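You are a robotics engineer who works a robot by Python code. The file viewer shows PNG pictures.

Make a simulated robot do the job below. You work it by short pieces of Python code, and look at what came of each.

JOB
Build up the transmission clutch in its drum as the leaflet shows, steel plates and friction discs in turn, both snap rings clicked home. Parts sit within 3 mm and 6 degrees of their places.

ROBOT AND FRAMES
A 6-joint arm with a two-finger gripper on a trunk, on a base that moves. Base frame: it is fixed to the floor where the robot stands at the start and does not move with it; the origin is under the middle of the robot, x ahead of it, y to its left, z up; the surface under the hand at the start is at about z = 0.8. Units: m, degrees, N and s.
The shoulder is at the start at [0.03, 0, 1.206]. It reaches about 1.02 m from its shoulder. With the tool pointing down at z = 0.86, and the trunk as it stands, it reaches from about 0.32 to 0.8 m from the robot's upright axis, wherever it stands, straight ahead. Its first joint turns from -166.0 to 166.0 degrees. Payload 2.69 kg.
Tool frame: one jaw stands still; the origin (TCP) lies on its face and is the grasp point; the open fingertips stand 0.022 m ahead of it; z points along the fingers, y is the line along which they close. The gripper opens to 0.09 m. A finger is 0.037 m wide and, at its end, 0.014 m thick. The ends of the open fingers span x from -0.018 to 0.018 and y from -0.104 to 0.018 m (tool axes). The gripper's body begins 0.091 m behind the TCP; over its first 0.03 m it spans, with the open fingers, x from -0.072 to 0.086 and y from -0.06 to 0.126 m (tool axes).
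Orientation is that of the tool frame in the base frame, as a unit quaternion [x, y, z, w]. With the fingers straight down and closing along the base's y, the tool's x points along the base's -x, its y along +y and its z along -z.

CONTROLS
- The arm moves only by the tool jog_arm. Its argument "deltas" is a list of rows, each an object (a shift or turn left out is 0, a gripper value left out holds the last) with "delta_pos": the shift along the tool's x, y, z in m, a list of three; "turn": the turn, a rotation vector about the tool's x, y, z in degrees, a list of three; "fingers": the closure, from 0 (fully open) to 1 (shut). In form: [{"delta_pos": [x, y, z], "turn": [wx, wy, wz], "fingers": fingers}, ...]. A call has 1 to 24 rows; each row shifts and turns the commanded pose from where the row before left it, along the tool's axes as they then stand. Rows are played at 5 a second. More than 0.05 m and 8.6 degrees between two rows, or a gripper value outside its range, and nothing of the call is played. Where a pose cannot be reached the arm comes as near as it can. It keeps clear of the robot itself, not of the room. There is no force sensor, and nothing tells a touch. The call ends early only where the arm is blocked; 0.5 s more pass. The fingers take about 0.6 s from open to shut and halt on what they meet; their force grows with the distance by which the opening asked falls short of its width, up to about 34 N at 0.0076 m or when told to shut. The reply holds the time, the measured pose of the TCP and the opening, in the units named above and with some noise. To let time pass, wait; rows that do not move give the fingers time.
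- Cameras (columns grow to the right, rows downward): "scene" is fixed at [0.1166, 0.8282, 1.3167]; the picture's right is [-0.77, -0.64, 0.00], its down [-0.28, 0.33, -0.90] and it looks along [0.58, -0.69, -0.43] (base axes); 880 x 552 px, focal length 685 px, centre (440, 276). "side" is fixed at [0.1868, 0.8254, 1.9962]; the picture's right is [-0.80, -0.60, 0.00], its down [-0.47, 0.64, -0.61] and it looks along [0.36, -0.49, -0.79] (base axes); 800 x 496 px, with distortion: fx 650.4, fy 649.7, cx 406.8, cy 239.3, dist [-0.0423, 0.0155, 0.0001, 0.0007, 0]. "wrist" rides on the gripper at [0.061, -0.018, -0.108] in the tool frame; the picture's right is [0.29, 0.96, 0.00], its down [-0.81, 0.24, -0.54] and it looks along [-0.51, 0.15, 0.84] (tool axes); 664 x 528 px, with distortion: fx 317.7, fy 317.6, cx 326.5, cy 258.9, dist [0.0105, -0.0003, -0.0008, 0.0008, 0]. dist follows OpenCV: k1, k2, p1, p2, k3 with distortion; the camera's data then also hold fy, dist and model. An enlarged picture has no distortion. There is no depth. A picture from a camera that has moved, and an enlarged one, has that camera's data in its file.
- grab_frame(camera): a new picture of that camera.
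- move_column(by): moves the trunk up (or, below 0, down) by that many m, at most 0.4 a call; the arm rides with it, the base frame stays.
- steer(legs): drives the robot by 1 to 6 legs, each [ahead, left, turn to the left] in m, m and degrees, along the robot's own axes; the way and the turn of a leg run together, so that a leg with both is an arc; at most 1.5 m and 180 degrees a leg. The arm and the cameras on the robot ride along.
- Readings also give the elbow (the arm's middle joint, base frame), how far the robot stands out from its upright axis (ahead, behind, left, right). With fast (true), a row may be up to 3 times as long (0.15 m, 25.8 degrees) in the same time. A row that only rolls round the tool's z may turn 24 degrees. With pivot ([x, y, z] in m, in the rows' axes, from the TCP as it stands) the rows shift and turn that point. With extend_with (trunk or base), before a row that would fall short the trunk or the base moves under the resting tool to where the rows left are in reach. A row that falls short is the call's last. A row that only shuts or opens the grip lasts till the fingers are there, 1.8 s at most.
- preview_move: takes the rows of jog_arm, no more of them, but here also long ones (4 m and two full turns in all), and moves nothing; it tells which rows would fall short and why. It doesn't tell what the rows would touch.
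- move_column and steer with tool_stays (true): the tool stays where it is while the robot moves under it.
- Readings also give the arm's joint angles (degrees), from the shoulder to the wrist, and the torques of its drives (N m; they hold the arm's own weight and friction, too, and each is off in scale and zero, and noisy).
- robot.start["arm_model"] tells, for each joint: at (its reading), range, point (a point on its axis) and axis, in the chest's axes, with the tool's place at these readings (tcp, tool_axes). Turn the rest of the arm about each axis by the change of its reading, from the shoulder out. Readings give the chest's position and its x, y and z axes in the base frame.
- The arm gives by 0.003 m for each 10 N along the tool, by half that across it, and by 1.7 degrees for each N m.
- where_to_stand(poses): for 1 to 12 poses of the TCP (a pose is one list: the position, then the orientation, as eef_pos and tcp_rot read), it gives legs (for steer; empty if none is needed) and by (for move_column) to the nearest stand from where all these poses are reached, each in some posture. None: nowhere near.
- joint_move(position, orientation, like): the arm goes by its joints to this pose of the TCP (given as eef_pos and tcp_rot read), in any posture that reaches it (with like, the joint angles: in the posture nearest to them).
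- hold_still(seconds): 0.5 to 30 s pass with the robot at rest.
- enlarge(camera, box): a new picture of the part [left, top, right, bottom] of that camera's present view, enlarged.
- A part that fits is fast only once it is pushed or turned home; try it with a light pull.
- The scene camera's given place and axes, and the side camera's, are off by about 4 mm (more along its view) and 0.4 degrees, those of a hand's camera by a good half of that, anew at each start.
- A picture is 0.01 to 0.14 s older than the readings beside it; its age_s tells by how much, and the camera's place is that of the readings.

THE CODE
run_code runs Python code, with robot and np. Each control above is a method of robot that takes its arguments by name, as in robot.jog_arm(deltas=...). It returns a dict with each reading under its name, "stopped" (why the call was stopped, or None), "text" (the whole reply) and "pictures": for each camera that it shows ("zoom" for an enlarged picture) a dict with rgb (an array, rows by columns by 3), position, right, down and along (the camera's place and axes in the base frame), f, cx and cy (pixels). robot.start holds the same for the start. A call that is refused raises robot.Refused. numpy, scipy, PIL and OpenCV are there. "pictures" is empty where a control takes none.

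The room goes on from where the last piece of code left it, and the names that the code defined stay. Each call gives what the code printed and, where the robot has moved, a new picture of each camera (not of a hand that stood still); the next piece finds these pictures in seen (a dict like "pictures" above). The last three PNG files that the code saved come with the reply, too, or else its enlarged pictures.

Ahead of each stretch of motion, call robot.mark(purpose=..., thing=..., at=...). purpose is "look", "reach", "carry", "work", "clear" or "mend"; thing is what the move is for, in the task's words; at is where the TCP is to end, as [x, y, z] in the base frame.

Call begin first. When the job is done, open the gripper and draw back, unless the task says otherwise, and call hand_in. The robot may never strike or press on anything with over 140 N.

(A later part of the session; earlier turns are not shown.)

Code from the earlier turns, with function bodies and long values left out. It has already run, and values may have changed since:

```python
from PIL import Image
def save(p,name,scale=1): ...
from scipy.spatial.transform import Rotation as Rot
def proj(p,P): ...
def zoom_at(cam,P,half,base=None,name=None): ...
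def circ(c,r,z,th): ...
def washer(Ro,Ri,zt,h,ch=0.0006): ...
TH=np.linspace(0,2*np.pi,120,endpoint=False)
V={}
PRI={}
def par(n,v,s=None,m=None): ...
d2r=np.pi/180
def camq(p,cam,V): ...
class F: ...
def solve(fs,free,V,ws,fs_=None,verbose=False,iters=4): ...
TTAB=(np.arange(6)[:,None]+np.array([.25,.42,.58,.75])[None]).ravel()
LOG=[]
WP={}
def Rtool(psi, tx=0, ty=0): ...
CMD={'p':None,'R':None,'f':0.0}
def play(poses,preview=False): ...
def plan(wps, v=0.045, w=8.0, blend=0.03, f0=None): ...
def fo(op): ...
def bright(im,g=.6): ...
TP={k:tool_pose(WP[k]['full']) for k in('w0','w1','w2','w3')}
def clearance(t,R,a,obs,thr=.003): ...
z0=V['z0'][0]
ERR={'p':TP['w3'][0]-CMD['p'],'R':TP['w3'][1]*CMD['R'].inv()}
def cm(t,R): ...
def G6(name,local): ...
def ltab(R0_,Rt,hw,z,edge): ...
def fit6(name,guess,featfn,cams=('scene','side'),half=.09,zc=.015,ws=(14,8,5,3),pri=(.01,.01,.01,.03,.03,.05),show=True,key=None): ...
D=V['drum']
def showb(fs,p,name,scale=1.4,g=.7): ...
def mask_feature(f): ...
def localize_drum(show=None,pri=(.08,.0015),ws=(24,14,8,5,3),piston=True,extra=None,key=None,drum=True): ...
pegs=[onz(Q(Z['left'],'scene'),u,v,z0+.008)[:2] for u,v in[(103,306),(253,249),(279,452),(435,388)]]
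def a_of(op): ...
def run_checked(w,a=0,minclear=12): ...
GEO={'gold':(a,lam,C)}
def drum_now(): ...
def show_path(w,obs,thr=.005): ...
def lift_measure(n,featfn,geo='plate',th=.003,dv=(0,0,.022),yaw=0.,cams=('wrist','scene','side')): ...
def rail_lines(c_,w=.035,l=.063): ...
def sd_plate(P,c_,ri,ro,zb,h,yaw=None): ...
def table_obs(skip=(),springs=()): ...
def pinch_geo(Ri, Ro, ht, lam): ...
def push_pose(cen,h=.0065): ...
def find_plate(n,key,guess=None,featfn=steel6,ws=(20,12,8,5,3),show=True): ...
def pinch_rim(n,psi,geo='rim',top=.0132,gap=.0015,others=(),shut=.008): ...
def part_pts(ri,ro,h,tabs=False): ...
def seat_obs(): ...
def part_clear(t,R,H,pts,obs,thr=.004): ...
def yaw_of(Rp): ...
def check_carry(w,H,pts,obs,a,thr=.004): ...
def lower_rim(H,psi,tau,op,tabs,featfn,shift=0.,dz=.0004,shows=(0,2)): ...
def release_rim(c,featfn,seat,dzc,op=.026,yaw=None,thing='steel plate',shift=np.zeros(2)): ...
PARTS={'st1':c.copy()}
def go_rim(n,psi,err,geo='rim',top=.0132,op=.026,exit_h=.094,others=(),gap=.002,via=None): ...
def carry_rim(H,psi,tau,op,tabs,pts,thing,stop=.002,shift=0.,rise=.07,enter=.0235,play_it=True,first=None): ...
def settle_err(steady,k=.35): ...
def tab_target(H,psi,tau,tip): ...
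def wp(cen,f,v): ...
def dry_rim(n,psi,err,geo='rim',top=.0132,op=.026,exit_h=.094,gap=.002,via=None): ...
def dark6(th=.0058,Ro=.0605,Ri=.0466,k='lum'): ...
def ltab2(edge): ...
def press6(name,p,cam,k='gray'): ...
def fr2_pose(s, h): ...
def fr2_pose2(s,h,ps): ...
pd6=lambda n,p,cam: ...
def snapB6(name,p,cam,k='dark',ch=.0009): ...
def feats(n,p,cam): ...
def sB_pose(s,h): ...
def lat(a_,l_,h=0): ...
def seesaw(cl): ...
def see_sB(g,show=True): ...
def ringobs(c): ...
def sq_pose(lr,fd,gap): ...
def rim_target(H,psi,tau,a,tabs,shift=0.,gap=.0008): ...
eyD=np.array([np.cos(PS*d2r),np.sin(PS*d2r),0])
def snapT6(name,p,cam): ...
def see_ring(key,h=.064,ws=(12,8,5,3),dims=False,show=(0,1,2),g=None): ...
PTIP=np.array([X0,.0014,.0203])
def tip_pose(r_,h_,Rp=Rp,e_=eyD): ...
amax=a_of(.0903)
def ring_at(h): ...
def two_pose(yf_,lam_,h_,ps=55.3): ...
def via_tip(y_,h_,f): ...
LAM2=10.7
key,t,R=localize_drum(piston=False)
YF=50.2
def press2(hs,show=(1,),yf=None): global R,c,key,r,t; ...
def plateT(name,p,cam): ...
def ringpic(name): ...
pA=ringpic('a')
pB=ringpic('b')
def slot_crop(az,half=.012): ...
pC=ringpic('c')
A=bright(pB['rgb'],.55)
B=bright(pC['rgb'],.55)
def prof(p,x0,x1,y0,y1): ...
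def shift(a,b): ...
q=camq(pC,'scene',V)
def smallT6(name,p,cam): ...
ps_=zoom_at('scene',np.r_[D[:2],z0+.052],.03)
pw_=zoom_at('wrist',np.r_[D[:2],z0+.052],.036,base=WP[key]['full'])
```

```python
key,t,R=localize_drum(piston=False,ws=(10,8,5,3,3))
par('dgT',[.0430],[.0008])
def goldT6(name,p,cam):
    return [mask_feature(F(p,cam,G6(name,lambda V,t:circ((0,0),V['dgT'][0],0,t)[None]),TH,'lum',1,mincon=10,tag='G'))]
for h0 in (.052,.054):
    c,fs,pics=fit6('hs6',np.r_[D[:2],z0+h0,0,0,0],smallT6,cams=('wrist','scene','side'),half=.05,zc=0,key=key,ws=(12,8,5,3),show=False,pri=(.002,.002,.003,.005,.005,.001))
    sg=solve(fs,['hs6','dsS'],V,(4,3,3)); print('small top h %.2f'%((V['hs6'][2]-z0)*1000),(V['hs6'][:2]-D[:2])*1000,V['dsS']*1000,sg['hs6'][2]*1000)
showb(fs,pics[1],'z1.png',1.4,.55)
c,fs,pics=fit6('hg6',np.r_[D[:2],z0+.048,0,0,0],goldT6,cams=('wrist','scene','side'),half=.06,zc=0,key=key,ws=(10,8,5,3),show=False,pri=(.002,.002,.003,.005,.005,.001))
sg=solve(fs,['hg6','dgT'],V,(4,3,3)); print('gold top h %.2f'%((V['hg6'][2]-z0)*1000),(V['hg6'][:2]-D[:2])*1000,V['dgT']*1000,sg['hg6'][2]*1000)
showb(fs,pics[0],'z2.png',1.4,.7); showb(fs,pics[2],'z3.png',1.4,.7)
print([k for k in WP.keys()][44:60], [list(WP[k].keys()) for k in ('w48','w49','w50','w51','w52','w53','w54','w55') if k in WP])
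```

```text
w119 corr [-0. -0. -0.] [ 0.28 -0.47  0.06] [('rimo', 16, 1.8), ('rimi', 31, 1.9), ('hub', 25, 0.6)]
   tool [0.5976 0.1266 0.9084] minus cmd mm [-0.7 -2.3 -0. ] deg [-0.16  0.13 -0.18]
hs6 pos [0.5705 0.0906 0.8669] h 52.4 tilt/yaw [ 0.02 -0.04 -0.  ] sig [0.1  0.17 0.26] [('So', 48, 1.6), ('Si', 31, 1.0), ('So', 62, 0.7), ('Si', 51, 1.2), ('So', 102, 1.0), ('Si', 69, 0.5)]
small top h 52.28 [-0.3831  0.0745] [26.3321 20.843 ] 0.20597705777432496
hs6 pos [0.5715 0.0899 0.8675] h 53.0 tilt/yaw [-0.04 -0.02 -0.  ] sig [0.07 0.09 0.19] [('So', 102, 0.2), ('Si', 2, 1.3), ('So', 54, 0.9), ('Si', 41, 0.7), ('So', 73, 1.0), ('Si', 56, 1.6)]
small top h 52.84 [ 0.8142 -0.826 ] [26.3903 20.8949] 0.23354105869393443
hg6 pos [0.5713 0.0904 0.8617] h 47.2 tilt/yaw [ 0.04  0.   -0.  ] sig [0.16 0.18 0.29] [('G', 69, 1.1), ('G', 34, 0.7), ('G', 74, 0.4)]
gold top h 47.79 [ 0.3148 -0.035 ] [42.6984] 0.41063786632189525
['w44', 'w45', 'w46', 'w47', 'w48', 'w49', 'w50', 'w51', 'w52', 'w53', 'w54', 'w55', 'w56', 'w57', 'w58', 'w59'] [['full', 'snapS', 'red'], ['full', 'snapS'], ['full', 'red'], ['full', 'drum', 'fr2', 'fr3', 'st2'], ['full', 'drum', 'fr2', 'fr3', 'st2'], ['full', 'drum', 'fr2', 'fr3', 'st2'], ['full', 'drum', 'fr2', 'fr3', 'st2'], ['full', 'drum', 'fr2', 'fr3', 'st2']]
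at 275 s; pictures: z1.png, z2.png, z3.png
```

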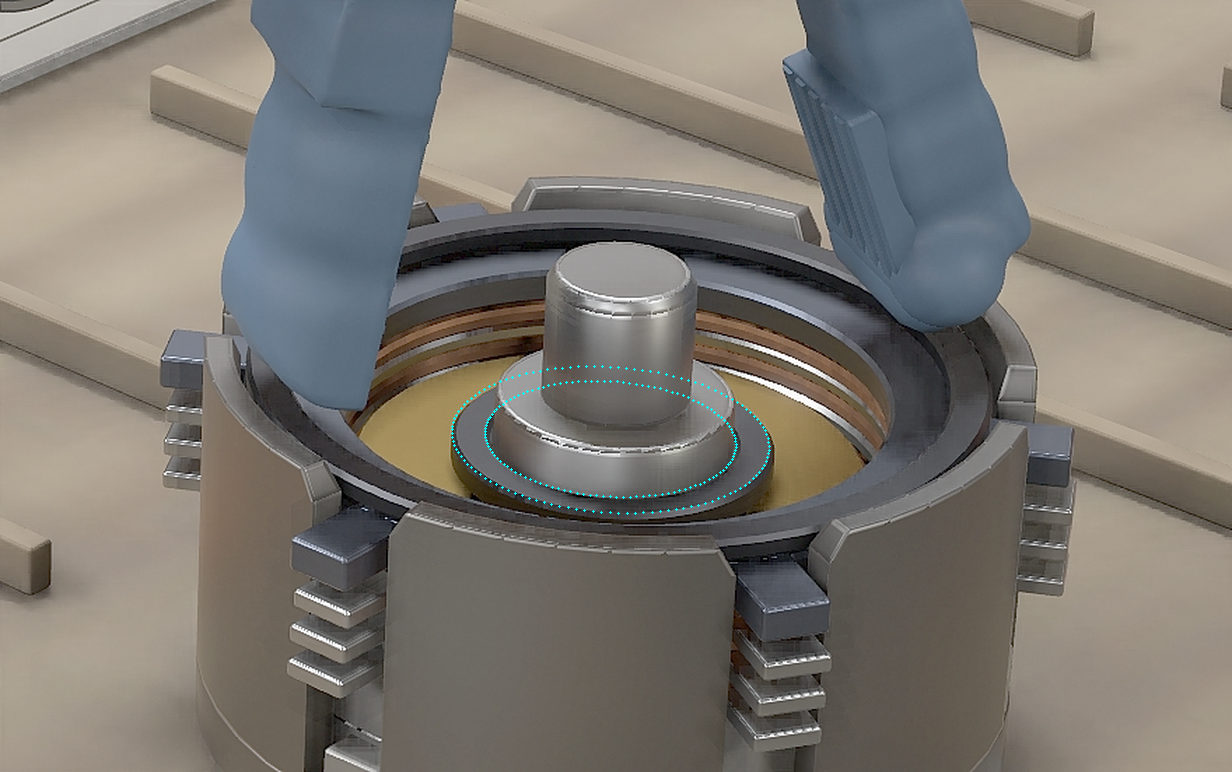

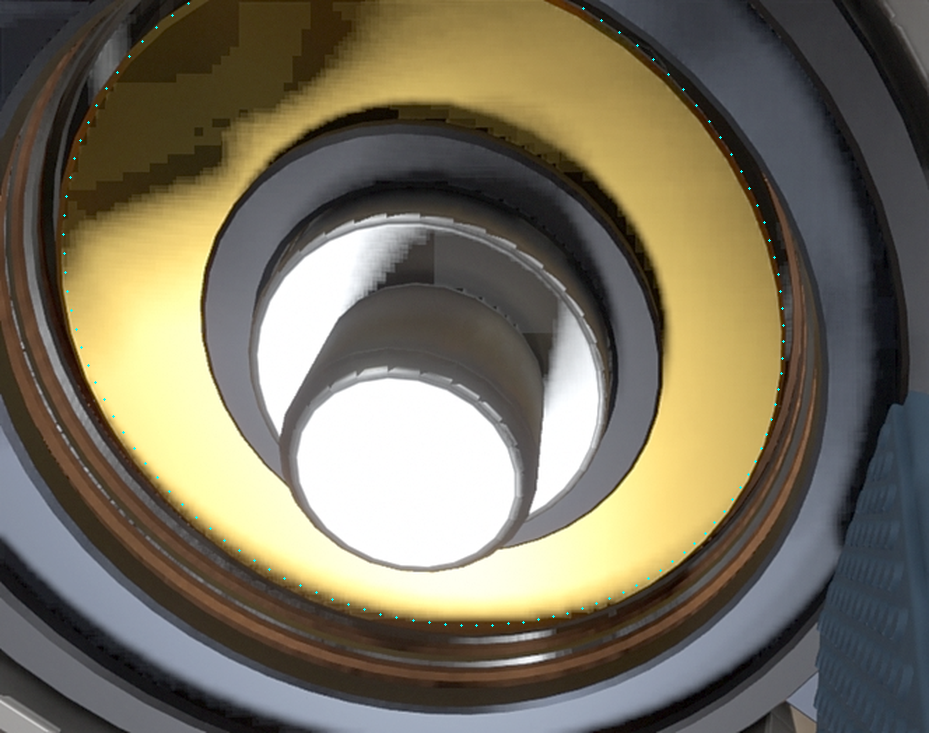

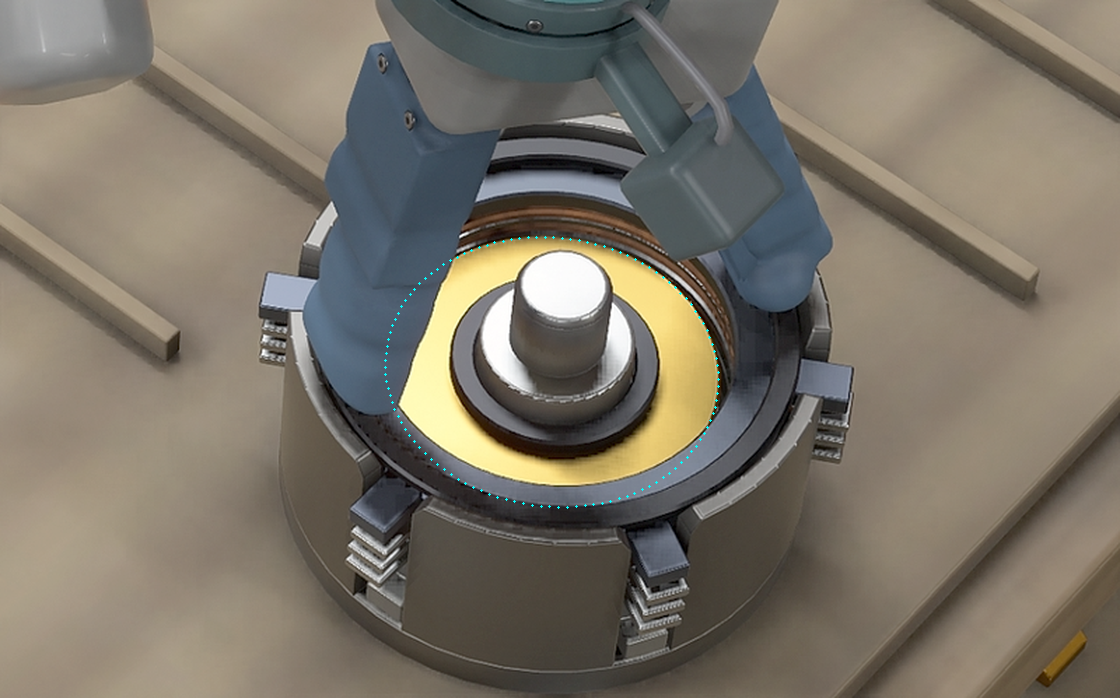

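```python
for k in ['w%d'%i for i in range(48,59)]:
    if k in TP:
        t_,R_=TP[k]; print(k,(t_).round(4),'tip h %.1f'%(((t_+R_.apply(PTIP))[2]-z0)*1000),'ring top if held %.1f'%(((t_+R_.apply(GEO['snapS'][2]))[2]-z0)*1000),list(WP[k].keys()))
for l in LOG:
    if 125<l['clock']<175 and abs(l['eef_pos'][0]-D[0])<.05 and abs(l['eef_pos'][1]-D[1])<.05: print(l['clock'],l['eef_pos'],l['opening'],l['joint torques'][1],l['joint torques'][3])
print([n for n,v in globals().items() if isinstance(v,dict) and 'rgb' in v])
```

```text
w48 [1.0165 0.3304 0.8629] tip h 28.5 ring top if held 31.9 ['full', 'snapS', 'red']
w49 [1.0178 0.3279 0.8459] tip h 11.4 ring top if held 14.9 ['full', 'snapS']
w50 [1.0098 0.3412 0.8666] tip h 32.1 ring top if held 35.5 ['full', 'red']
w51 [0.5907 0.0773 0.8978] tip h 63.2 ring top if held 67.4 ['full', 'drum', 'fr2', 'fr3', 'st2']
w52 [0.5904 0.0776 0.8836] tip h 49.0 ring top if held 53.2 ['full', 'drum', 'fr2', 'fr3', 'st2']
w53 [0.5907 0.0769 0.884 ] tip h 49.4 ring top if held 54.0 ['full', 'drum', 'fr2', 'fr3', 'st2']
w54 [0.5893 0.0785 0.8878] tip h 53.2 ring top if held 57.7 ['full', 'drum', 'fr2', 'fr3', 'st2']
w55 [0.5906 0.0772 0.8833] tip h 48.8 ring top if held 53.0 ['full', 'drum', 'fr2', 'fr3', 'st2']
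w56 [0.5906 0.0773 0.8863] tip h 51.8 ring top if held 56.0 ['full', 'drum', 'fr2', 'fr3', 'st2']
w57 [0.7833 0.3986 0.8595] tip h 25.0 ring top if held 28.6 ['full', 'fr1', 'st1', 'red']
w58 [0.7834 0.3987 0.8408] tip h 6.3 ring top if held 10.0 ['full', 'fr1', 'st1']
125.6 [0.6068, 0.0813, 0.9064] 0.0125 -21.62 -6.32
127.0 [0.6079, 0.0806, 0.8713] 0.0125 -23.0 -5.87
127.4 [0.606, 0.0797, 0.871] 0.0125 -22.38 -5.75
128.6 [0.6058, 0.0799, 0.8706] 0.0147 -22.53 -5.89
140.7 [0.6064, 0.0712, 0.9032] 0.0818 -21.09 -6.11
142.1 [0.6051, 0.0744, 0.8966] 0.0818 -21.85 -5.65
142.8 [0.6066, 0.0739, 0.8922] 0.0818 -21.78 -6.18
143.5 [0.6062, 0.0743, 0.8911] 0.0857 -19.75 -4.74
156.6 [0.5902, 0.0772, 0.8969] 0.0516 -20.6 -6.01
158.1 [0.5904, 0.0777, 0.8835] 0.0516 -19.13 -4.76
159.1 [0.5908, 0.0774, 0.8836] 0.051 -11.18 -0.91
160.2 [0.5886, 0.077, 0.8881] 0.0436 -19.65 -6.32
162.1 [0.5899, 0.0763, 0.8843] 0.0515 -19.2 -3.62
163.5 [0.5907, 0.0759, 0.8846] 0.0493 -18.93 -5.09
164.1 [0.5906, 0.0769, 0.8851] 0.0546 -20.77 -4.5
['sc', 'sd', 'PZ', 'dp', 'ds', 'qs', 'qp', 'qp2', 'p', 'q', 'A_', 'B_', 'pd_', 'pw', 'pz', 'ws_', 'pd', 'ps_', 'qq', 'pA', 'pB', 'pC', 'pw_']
at 275 s; pictures: none, as the robot has not moved
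```

```python
V0={k:v.copy() for k,v in V.items()}
# thickness on the rails: top face edges plus silhouettes
par('tS',[.027,.0205,.0045,.0006],[.001,.001,.001,.0003]); par('rS',np.r_[V['snapS'][:2],z0+.0102,0,0,0],[.003,.003,.002,.003,.003,.001])
fs=[]
for k in ('w48','w49'):
    p=WP[k]['snapS']; PRI[k]=(V[k].copy(),np.array([.05*d2r]*3+[.001]*3))
    for o in (0,1):
        fs.append(mask_feature(F(p,'wrist',G6('rS',lambda V,t,o=o:np.stack([circ((0,0),r_,z_,t) for r_,z_ in washer(V['tS'][0],V['tS'][1],V['tS'][2],V['tS'][2],V['tS'][3])[o]])),TH,'dark',-1 if o else 1,tag='sil%d'%o)))
        fs.append(mask_feature(F(p,'wrist',G6('rS',lambda V,t,o=o:circ((0,0),V['tS'][o]+(1 if o else -1)*V['tS'][3],V['tS'][2],t)[None]),TH,'lum',-1 if o else 1,mincon=5,tag='top%d'%o)))
sg=solve(fs,['rS','tS','w48','w49'],V,(8,5,3,3)); print('small ring Ro,Ri,t,ch',V['tS']*1000,sg['tS']*1000,[(f.tag,int(f.ok.sum()),round(float(np.median(np.abs(f.res(V)))),1)) for f in fs if f.ok.sum()])
showb(fs,WP['w49']['snapS'],'z1.png',1.5,.6)
# heights in the drum
keys=[k for k in ('w82','w87','w88','w94','w95','w100','w102','w112','w113','w114','w115','w116','w118') if 'drum' in WP[k]]
par('hs6',np.r_[D[:2],z0+.0525,0,0,0],[.002,.002,.003,.003,.003,.001]); par('hg6',np.r_[D[:2],z0+.048,0,0,0],[.002,.002,.003,.003,.003,.001]); par('hh6',np.r_[D[:2],z0+.0612,0,0,0],[.001,.001,.001,.001,.001,.001])
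par('dsS',[.0264,.0210],[.0004,.0004]); par('dgT',[.0428],[.0006]); fs=[]
for k in keys:
    p=WP[k]['drum']; PRI[k]=(V[k].copy(),np.array([.05*d2r]*3+[.0005]*3))
    fs+=[mask_feature(F(p,'wrist',G6('hs6',lambda V,t:np.stack([circ((0,0),V['dsS'][0]+.0006,-.0006,t),circ((0,0),V['dsS'][0],0,t)])),TH,'or',1,sign=1,mincon=20,tag='S'))]+goldT6('hg6',p,'wrist')
for cam in ('scene','side'):
    p=zoom_at(cam,np.r_[D[:2],z0+.052],.05); fs+=smallT6('hs6',p,cam)[:1]+goldT6('hg6',p,cam)
sg=solve(fs,['hs6','hg6','dsS','dgT']+keys,V,(5,4,3,3))
print('ring top %.2f +-%.2f'%((V['hs6'][2]-z0)*1000,sg['hs6'][2]*1000),(V['hs6'][:2]-D[:2])*1000,V['dsS']*1000,'gold top %.2f +-%.2f'%((V['hg6'][2]-z0)*1000,sg['hg6'][2]*1000),(V['hg6'][:2]-D[:2])*1000,V['dgT']*1000)
print([(f.tag,int(f.ok.sum()),round(float(np.median(np.abs(f.res(V)))),1)) for f in fs if f.ok.sum()])
showb(fs,WP['w95']['drum'],'z2.png',1.6,.7)
for k in keys+['w48','w49']: V[k][:]=V0[k]
```

```text
small ring Ro,Ri,t,ch [26.9208 20.4814  4.9362  0.7557] [0.3637 0.2768 0.1664 0.048 ] [('sil0', 116, 0.2), ('top0', 99, 0.0), ('sil1', 111, 0.0), ('top1', 120, 0.0), ('sil0', 115, 0.2), ('top0', 81, 0.2), ('sil1', 102, 0.0), ('top1', 120, 0.0)]
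ring top 52.01 +-0.19 [-0.2108 -0.1918] [26.1572 21.    ] gold top 47.61 +-0.27 [ 0.5721 -0.243 ] [42.6482]
[('S', 55, 0.5), ('G', 69, 0.0), ('S', 43, 0.5), ('G', 31, 0.2), ('S', 42, 0.5), ('G', 68, 0.2), ('S', 54, 0.5), ('G', 45, 0.3), ('S', 55, 0.7), ('G', 72, 0.0), ('S', 43, 0.5), ('G', 22, 0.2), ('S', 40, 0.5), ('G', 49, 0.2), ('S', 63, 0.5), ('G', 61, 0.2), ('S', 62, 0.5), ('G', 61, 0.3), ('S', 70, 0.5), ('G', 69, 0.5), ('S', 75, 0.5), ('G', 92, 0.2), ('S', 79, 0.5), ('G', 87, 0.3), ('S', 72, 1.2), ('G', 107, 1.4), ('So', 64, 0.5), ('G', 40, 0.5), ('So', 97, 0.8), ('G', 77, 0.2)]
at 275 s; pictures: z1.png, z2.png
```

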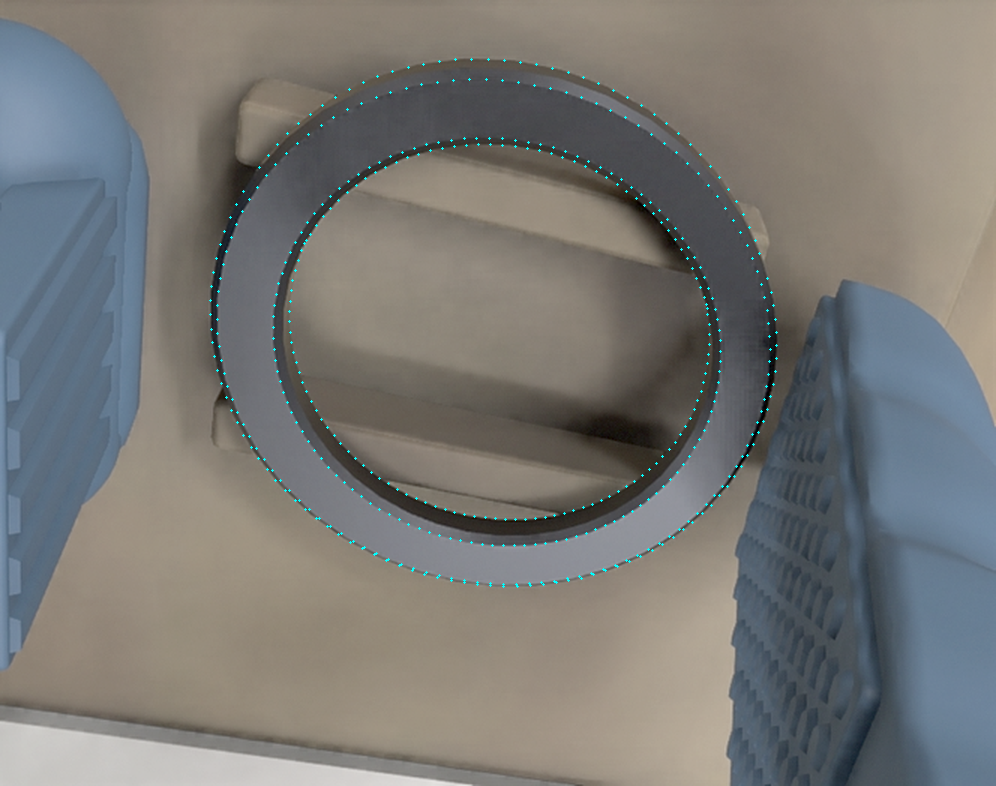

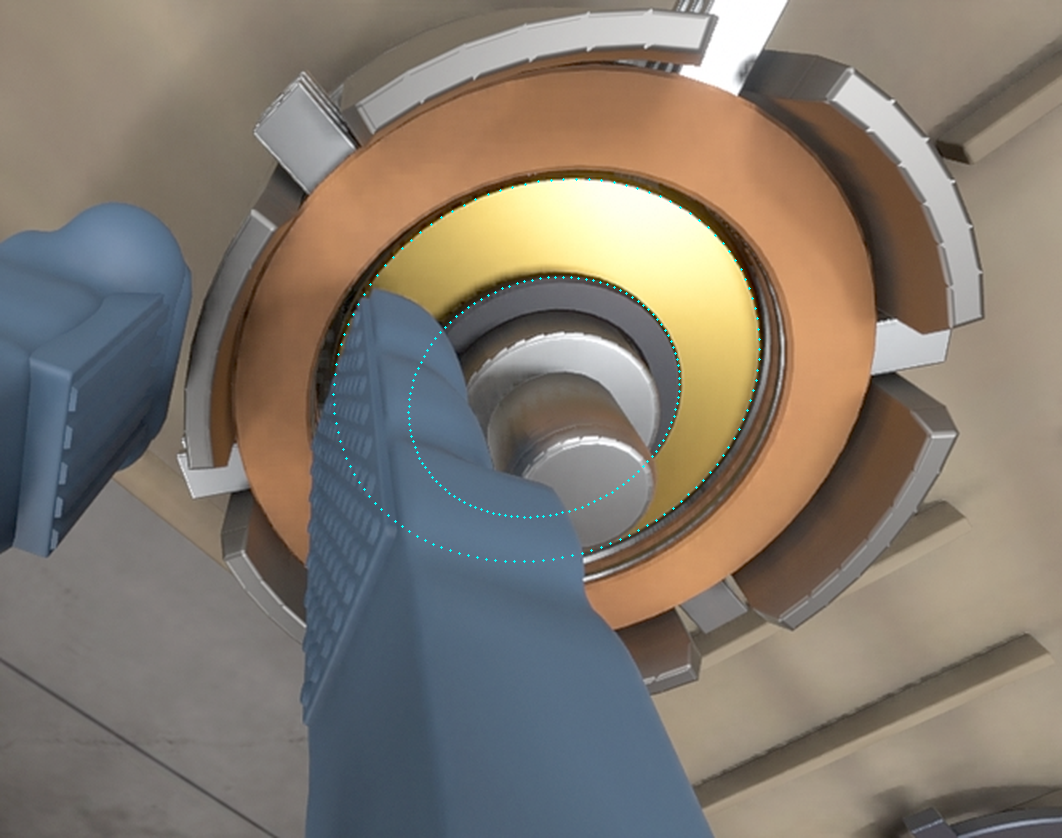

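```python
ERR['p']=np.array([-.0015,-.002,-.0006]); ERR['R']=Rot.from_rotvec(np.array([-.08,.25,-.22])*d2r)
RP=Rtool(55.3,2); Ra=CMD['R']; ph,Rh=cm(*tip_pose(50.3,63.6,RP))
w=[via_tip(47,84,0.02)+(None,.018),via_tip(36,93,.15)+(fo(.05),.024),via_tip(-36,93,.85)+(None,.032),via_tip(-49,78,1)+(None,.02),(ph,Rh,None,.009)]
obsR={**seat_obs(),'ring':ring_at(62.4)}; show_path(w,obsR,.005); pl=plan(w)
bad=[clearance(p_+ERR['p'],R_,a_,obsR,.003) for p_,R_,_ in pl[1:-2] for a_ in(a_of(.05),amax)]; print([b for b in bad if b])
if not any(bad):
    robot.mark(purpose='work',thing='big snap ring',at=[float(v) for v in tip_pose(53.5,66,RP)[0]])
    r=run_checked(w,a_of(.05)); key,t,R=localize_drum(piston=False); tipw=t+R.apply(PTIP)
    print('tip r %.1f h %.1f lat %.1f'%(-(tipw[:2]-D[:2])@eyD[:2]*1000,(tipw[2]-z0)*1000,(tipw[:2]-D[:2])@[-eyD[1],eyD[0]]*1000)); c=see_ring(key,.0625,ws=(6,4,3),show=(0,1)); pD=ringpic('d'); tau0=np.array(r['joint torques'])
```

```text
91.8 50.0 {'ttip-hub': 5.0}
   67.8 50.0 {'fpad-stack': 4.8, 'fpad-ring': 2.3}
   64.0 50.0 {'fpad-stack': 1.0, 'fpad-ring': 1.8, 'fbody-ring': 4.8}
[82, 92, 94, 94, 88, 76, 68, 64]
[]
leaflet ((198, 'gray'), 0.442)
8 rows: every row is in reach
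t=277.5 stop None [0.5414, 0.0475, 0.8969] [0.299, 0.954, -0.014, -0.003] open 0.0497 base [0.1838, 0.3449, -0.1] chest [0.1892, 0.3412, 1.0847]
   err mm [-2.4 -2.9 -2.1] deg [ 0.14 -0.08 -0.32] q [41.2, 24.8, 0.0, 124.2, -3.3, 30.6, -3.6] tau [2.14, -20.21, -0.21, -6.17, -0.22, -0.13, -0.09]
w120 corr [ 0.01 -0.   -0.  ] [ 0.12  0.75 -0.47] [('rimo', 46, 0.2), ('rimi', 53, 0.8), ('hub', 37, 2.2)]
   tool [0.5416 0.0488 0.8984] minus cmd mm [-2.1 -1.6 -0.6] deg [ 0.02 -0.04 -0.37]
tip r 50.2 h 63.6 lat 0.7
hp6 pos [0.5706 0.0907 0.8775] h 63.0 tilt/yaw [-0.05  0.04 -0.  ] sig [0.07 0.08 0.11] [('To', 68, 0.0), ('Ti', 78, 0.3), ('To', 56, 0.2), ('Ti', 63, 0.2), ('To', 97, 0.2), ('Ti', 85, 0.3)]
off [-0.19  0.03] h 62.96 tilt [-0.05  0.04]
at 277 s; pictures: scene, wrist, side, z1.png, z2.png
```

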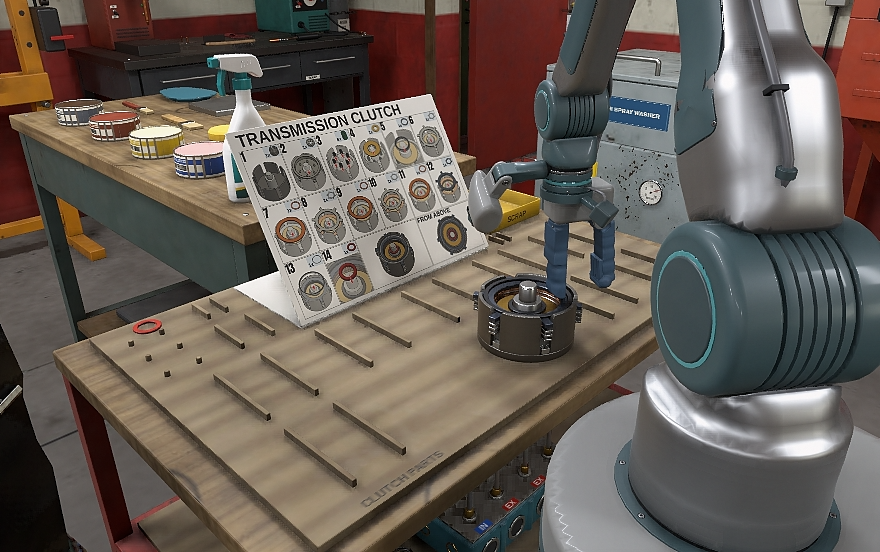

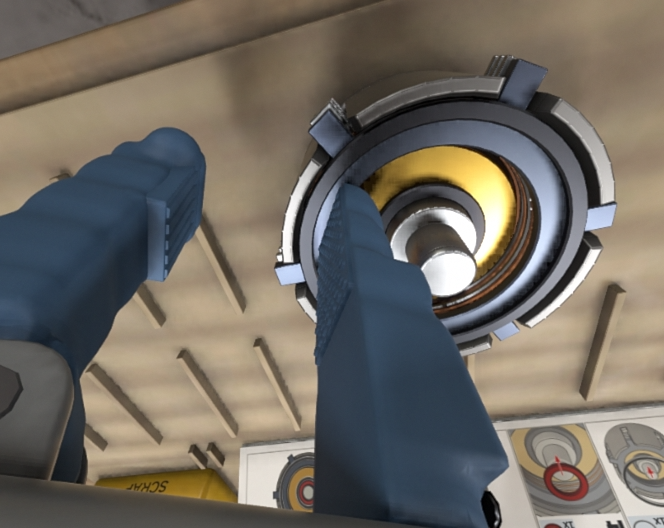

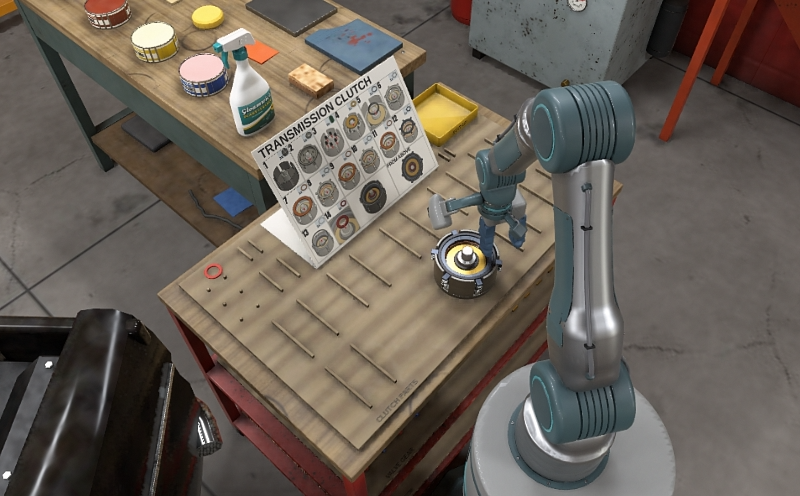

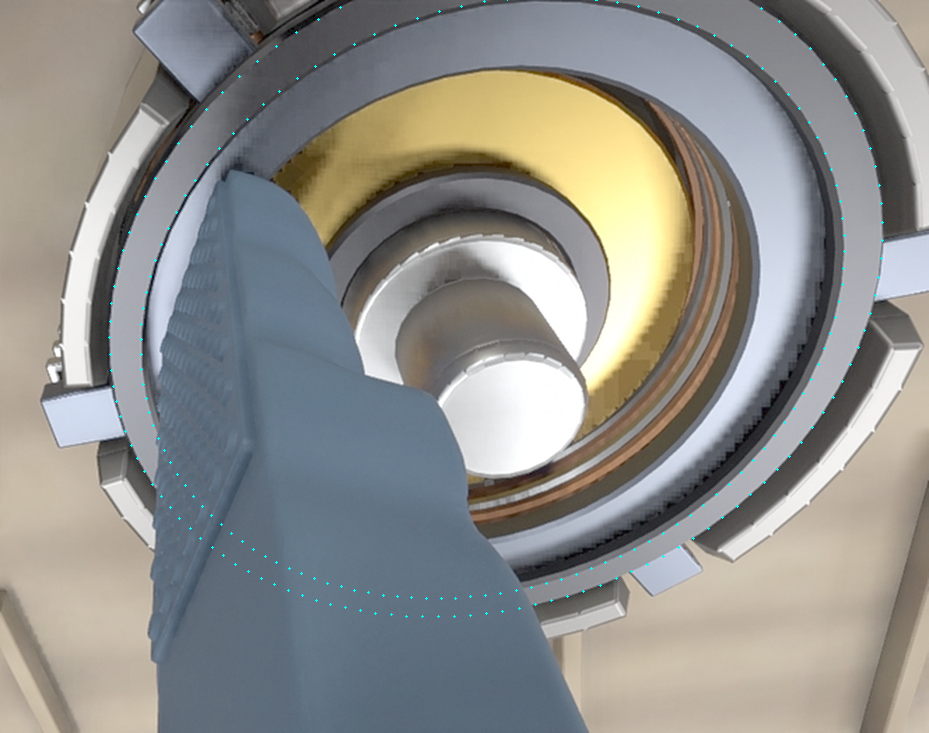

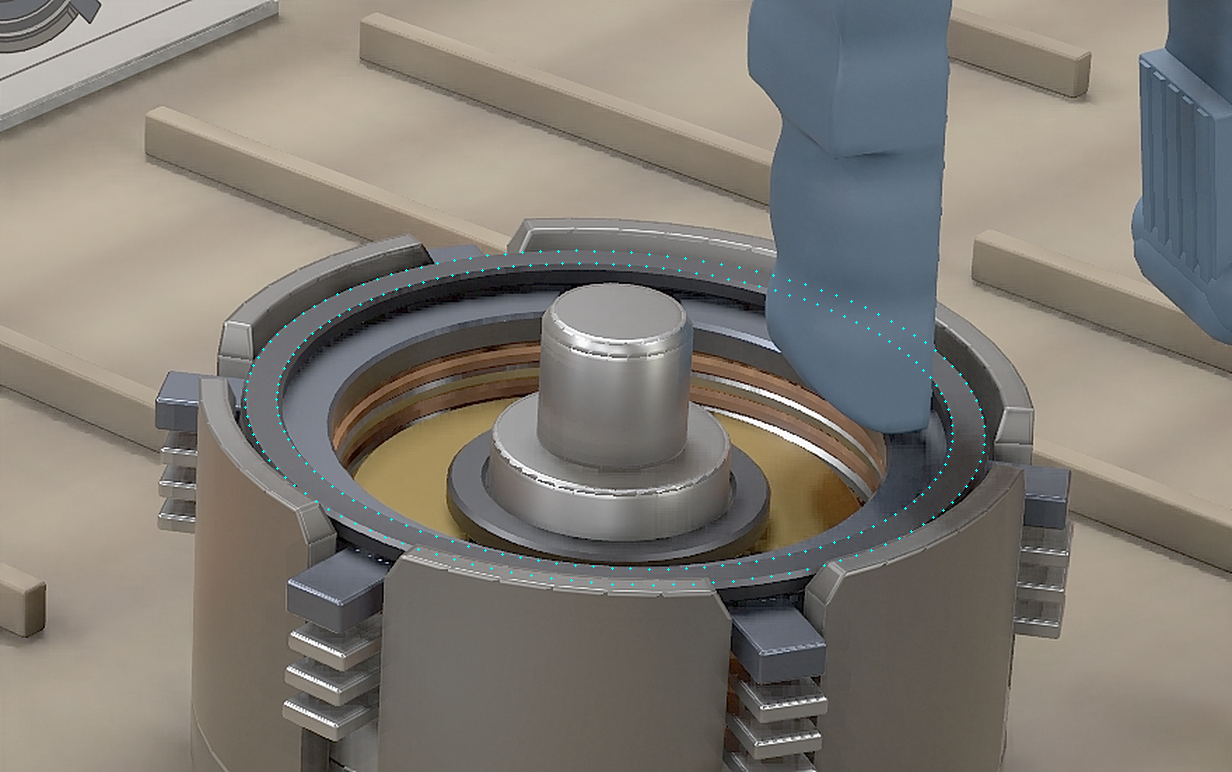

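```python
E0=dict(ERR); cb=c.copy()
r=play([cm(*tip_pose(r_,h_,RP))+(None,) for r_,h_ in ((52.6,63.3),(54.1,63.3),(54.1,64.5),(54.1,65.6))])
key,t,R=localize_drum(piston=False); tipw=t+R.apply(PTIP); dE=ERR['p']-E0['p']; ERR.update(E0)
print('tip r %.1f h %.1f'%(-(tipw[:2]-D[:2])@eyD[:2]*1000,(tipw[2]-z0)*1000),'give along/ up mm',round(dE@eyD*1000,2),round(dE[2]*1000,2),'dtau',(np.array(r['joint torques'])-tau0).round(1))
c=see_ring(key,.063,ws=(6,4,3),show=(0,)); print('change',((c[:3]-cb[:3])*1000).round(2),((c[3:5]-cb[3:5])/d2r).round(2))
pE=ringpic('e')
for x0,y0 in ((380,178),(470,178),(530,192),(545,408),(600,400),(660,375)): print(x0,round(shift(prof(pD,x0-6,x0+6,y0,y0+48),prof(pE,x0-6,x0+6,y0,y0+48)),1))
Image.fromarray(np.vstack([bright(pD['rgb'],.55)[150:470],bright(pE['rgb'],.55)[150:470]])).resize((1320,960),Image.LANCZOS).save('z2.png')
```

```text
t=278.4 stop None [0.5398, 0.0474, 0.8986] [0.295, 0.955, -0.016, -0.006] open 0.0497 base [0.1839, 0.3449, -0.0] chest [0.1905, 0.3404, 1.0859]
   err mm [-2.4  0.5 -2.5] deg [ 0.12  0.03 -0.  ] q [41.4, 24.7, 0.0, 123.9, -3.7, 31.0, -4.0] tau [5.23, -22.03, -0.07, -5.87, -1.12, 0.13, -0.23]
w121 corr [-0. -0. -0.] [-0.02  0.05 -0.48] [('rimo', 45, 0.5), ('rimi', 53, 0.4), ('hub', 37, 2.0)]
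   tool [0.5412 0.0468 0.8993] minus cmd mm [-1.1 -0.1 -1.7] deg [ 0.07  0.07 -0.05]
tip r 52.3 h 64.5 give along/ up mm 1.8 -1.1 dtau [ 3.1 -1.8  0.1  0.3 -0.9  0.3 -0.1]
hp6 pos [0.5706 0.0908 0.8776] h 63.1 tilt/yaw [ 0.04  0.09 -0.  ] sig [0.07 0.08 0.11] [('To', 67, 0.2), ('Ti', 71, 0.2), ('To', 53, 0.2), ('Ti', 63, 0.2), ('To', 92, 0.0), ('Ti', 81, 0.2)]
off [-0.21  0.08] h 63.07 tilt [0.04 0.09]
change [-0.02  0.04  0.12] [0.09 0.05]
380 -0.0
470 -0.0
530 -0.1
545 -0.0
600 -0.0
660 -0.0
at 278 s; pictures: scene, wrist, side, z1.png, z2.png
```

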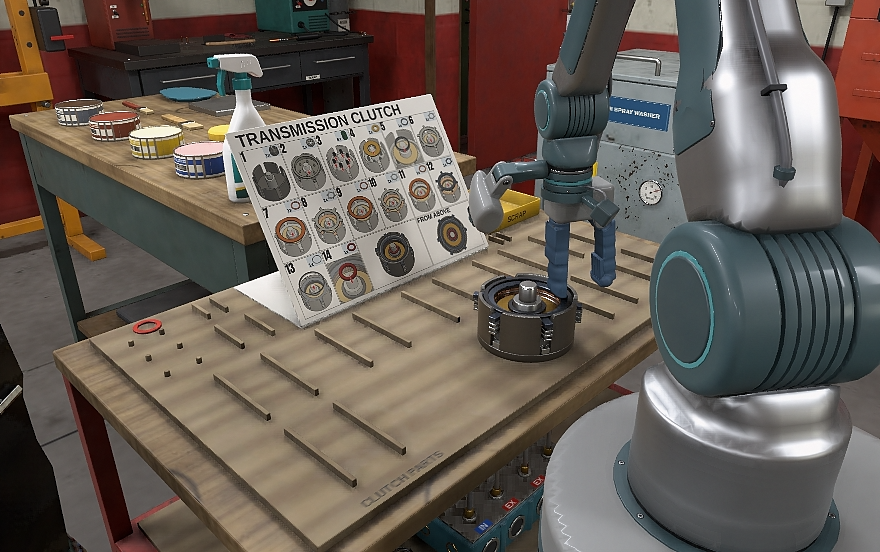

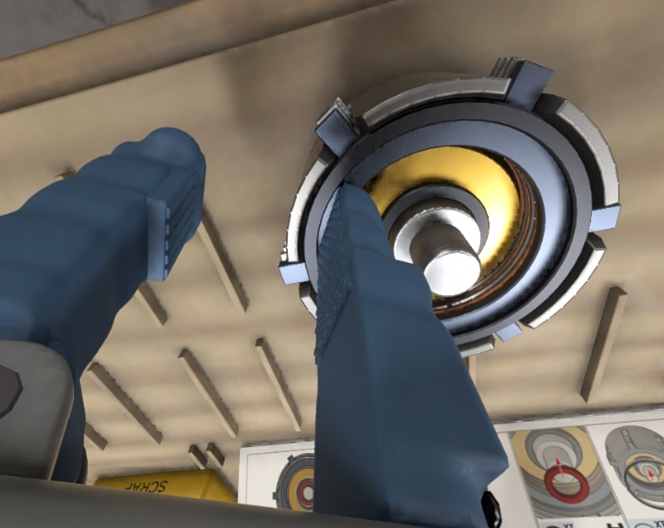

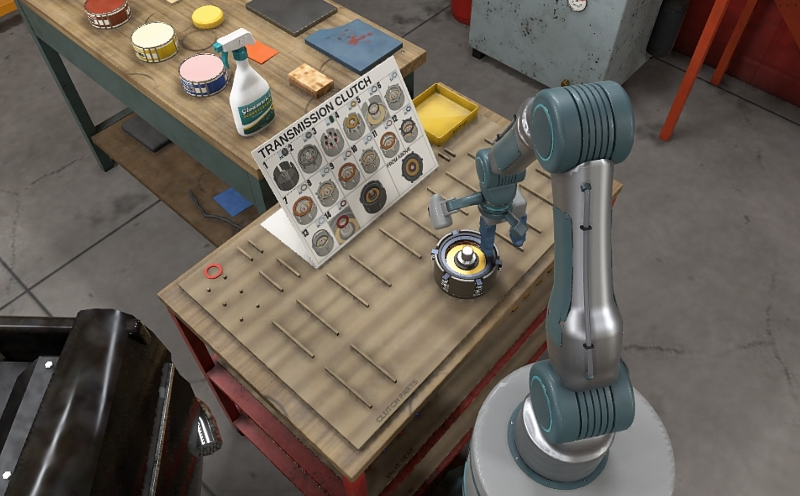

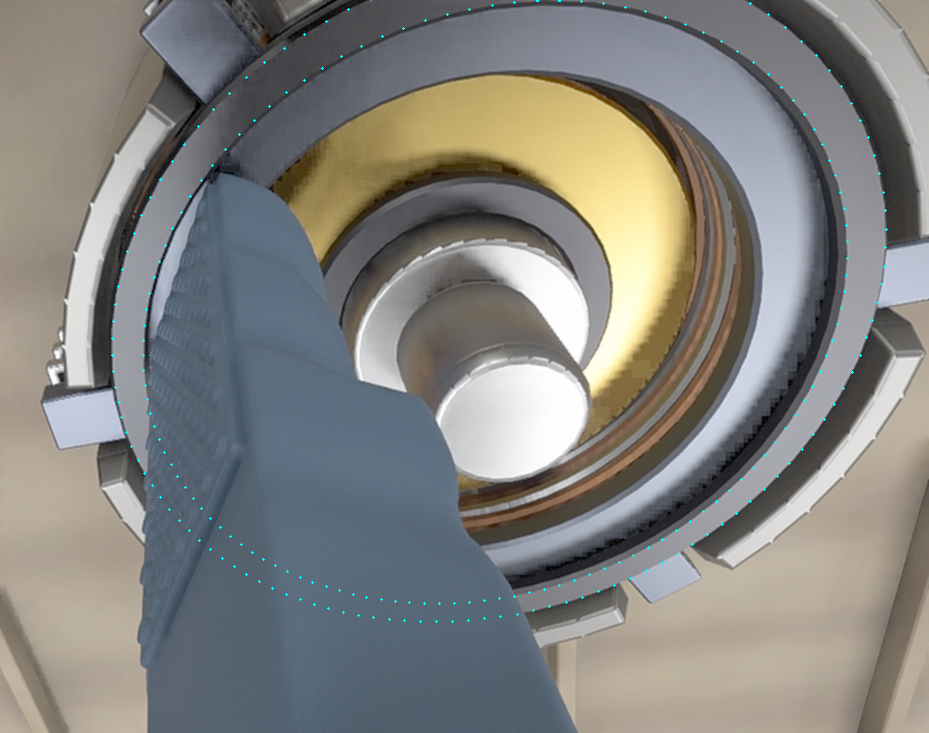

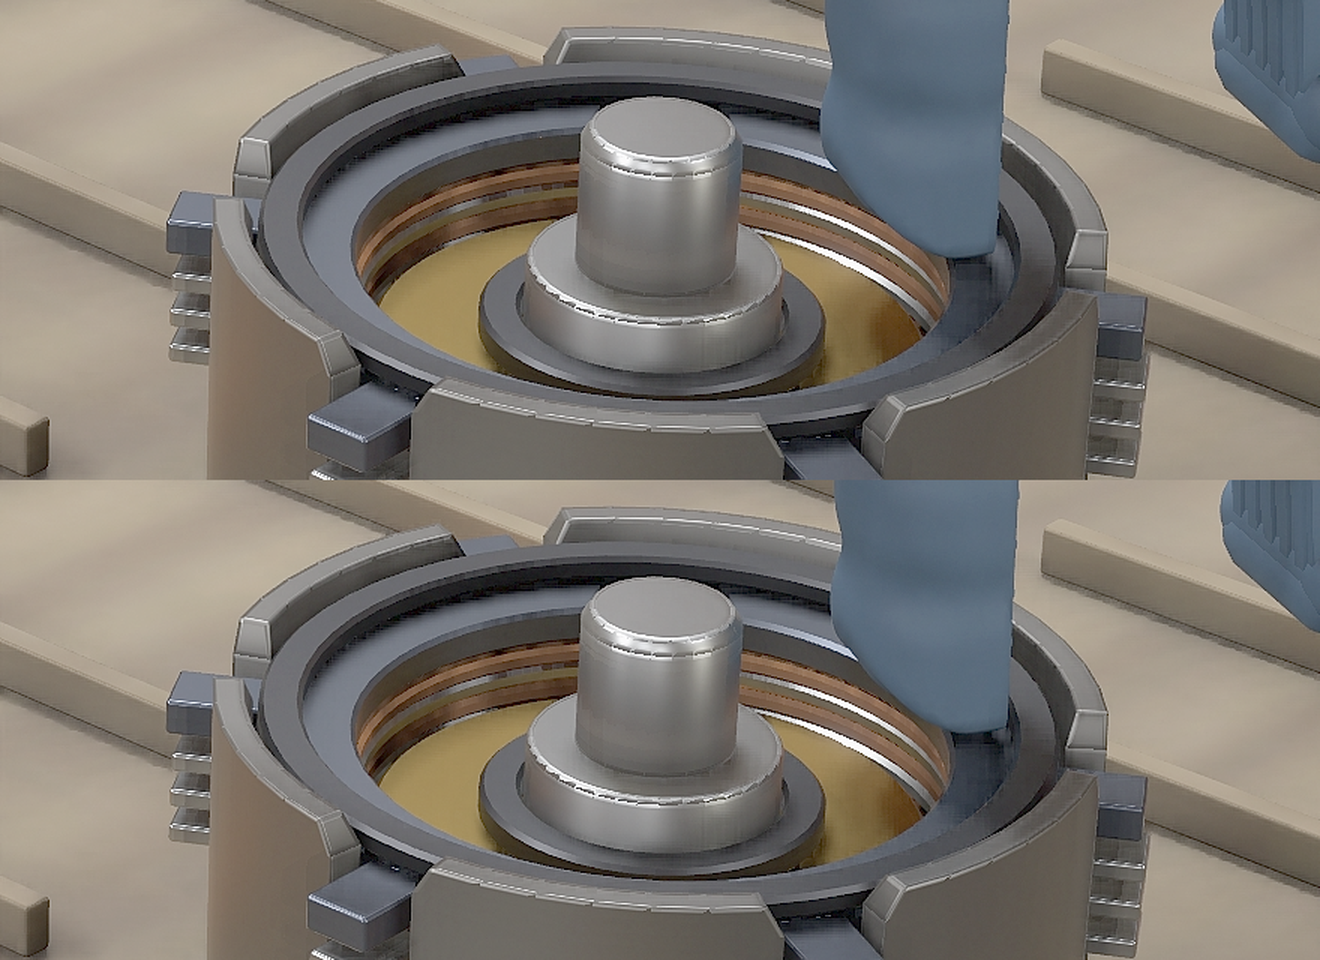

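```python
PARTS['snapB']=c.copy()
V0={k:v.copy() for k,v in V.items()}
par('tR',[.02,.013,.004,.0006],[.001,.001,.001,.0003]); par('rR',np.r_[V['red'][:2],z0,0,0,0],[.003,.003,.001,.003,.003,.001])
ks=[k for k in WP if 'red' in WP[k] and int(k[1:])>40]; print(ks,[round(np.linalg.norm(WP[k]['red']['position']-np.r_[V['red'][:2],z0]),3) for k in ks],[WP[k]['red']['f'] for k in ks])
def redF(name,p,cam):
    fs=[F(p,cam,G6(name,lambda V,t,o=o:np.stack([circ((0,0),r_,z_,t) for r_,z_ in washer(V['tR'][0],V['tR'][1],V['tR'][2],V['tR'][2],V['tR'][3])[o]])),TH,'red',-1 if o else 1,tag='r'+'oi'[o]) for o in (0,1)]
    return [mask_feature(f) for f in fs] if cam=='wrist' else fs
fs=[]
for k in ks: PRI[k]=(V[k].copy(),np.array([.05*d2r]*3+[.0007]*3)); fs+=redF('rR',WP[k]['red'],'wrist')
pr={cam:zoom_at(cam,np.r_[V['red'][:2]-[.03,0],z0],.04) for cam in('scene','side')}
for cam in pr: fs+=redF('rR',pr[cam],cam)
sg=solve(fs,['rR','tR']+ks,V,(8,5,3,3)); print(V['rR'][:2],'h',(V['rR'][2]-z0)*1000,V['tR']*1000,sg['tR']*1000,[(f.tag,int(f.ok.sum()),round(float(np.median(np.abs(f.res(V)))),1)) for f in fs if f.ok.sum()])
showb(fs,WP['w48']['red'],'z1.png',1.5,.7); showb(fs,pr['scene'],'z2.png',1.4,.7); showb(fs,pr['side'],'z3.png',1.4,.7)
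for k in ks: V[k][:]=V0[k]
print(np.array(pegs))
```

```text
['w41', 'w42', 'w43', 'w48', 'w50', 'w57', 'w59', 'w60'] [np.float64(0.202), np.float64(0.187), np.float64(0.209), np.float64(0.157), np.float64(0.161), np.float64(0.292), np.float64(0.293), np.float64(0.294)] [513.7, 465.2, 545.6, 351.6, 387.3, 555.9, 556.3, 556.3]
[1.016  0.4212] h 0.05285728671799994 [19.8786 13.0471  3.6262  0.7128] [0.071  0.0733 0.3097 0.1931] [('ro', 120, 0.0), ('ri', 120, 0.0), ('ro', 120, 0.0), ('ri', 120, 0.0), ('ro', 120, 0.0), ('ri', 120, 0.0), ('ro', 27, 0.2), ('ro', 56, 0.0), ('ri', 54, 0.0), ('ro', 120, 0.0), ('ri', 120, 0.0), ('ro', 120, 0.2), ('ri', 120, 0.2)]
[[0.9844 0.4622]
 [0.9813 0.4173]
 [0.8759 0.4711]
 [0.8718 0.4266]]
at 278 s; pictures: z1.png, z2.png, z3.png
```

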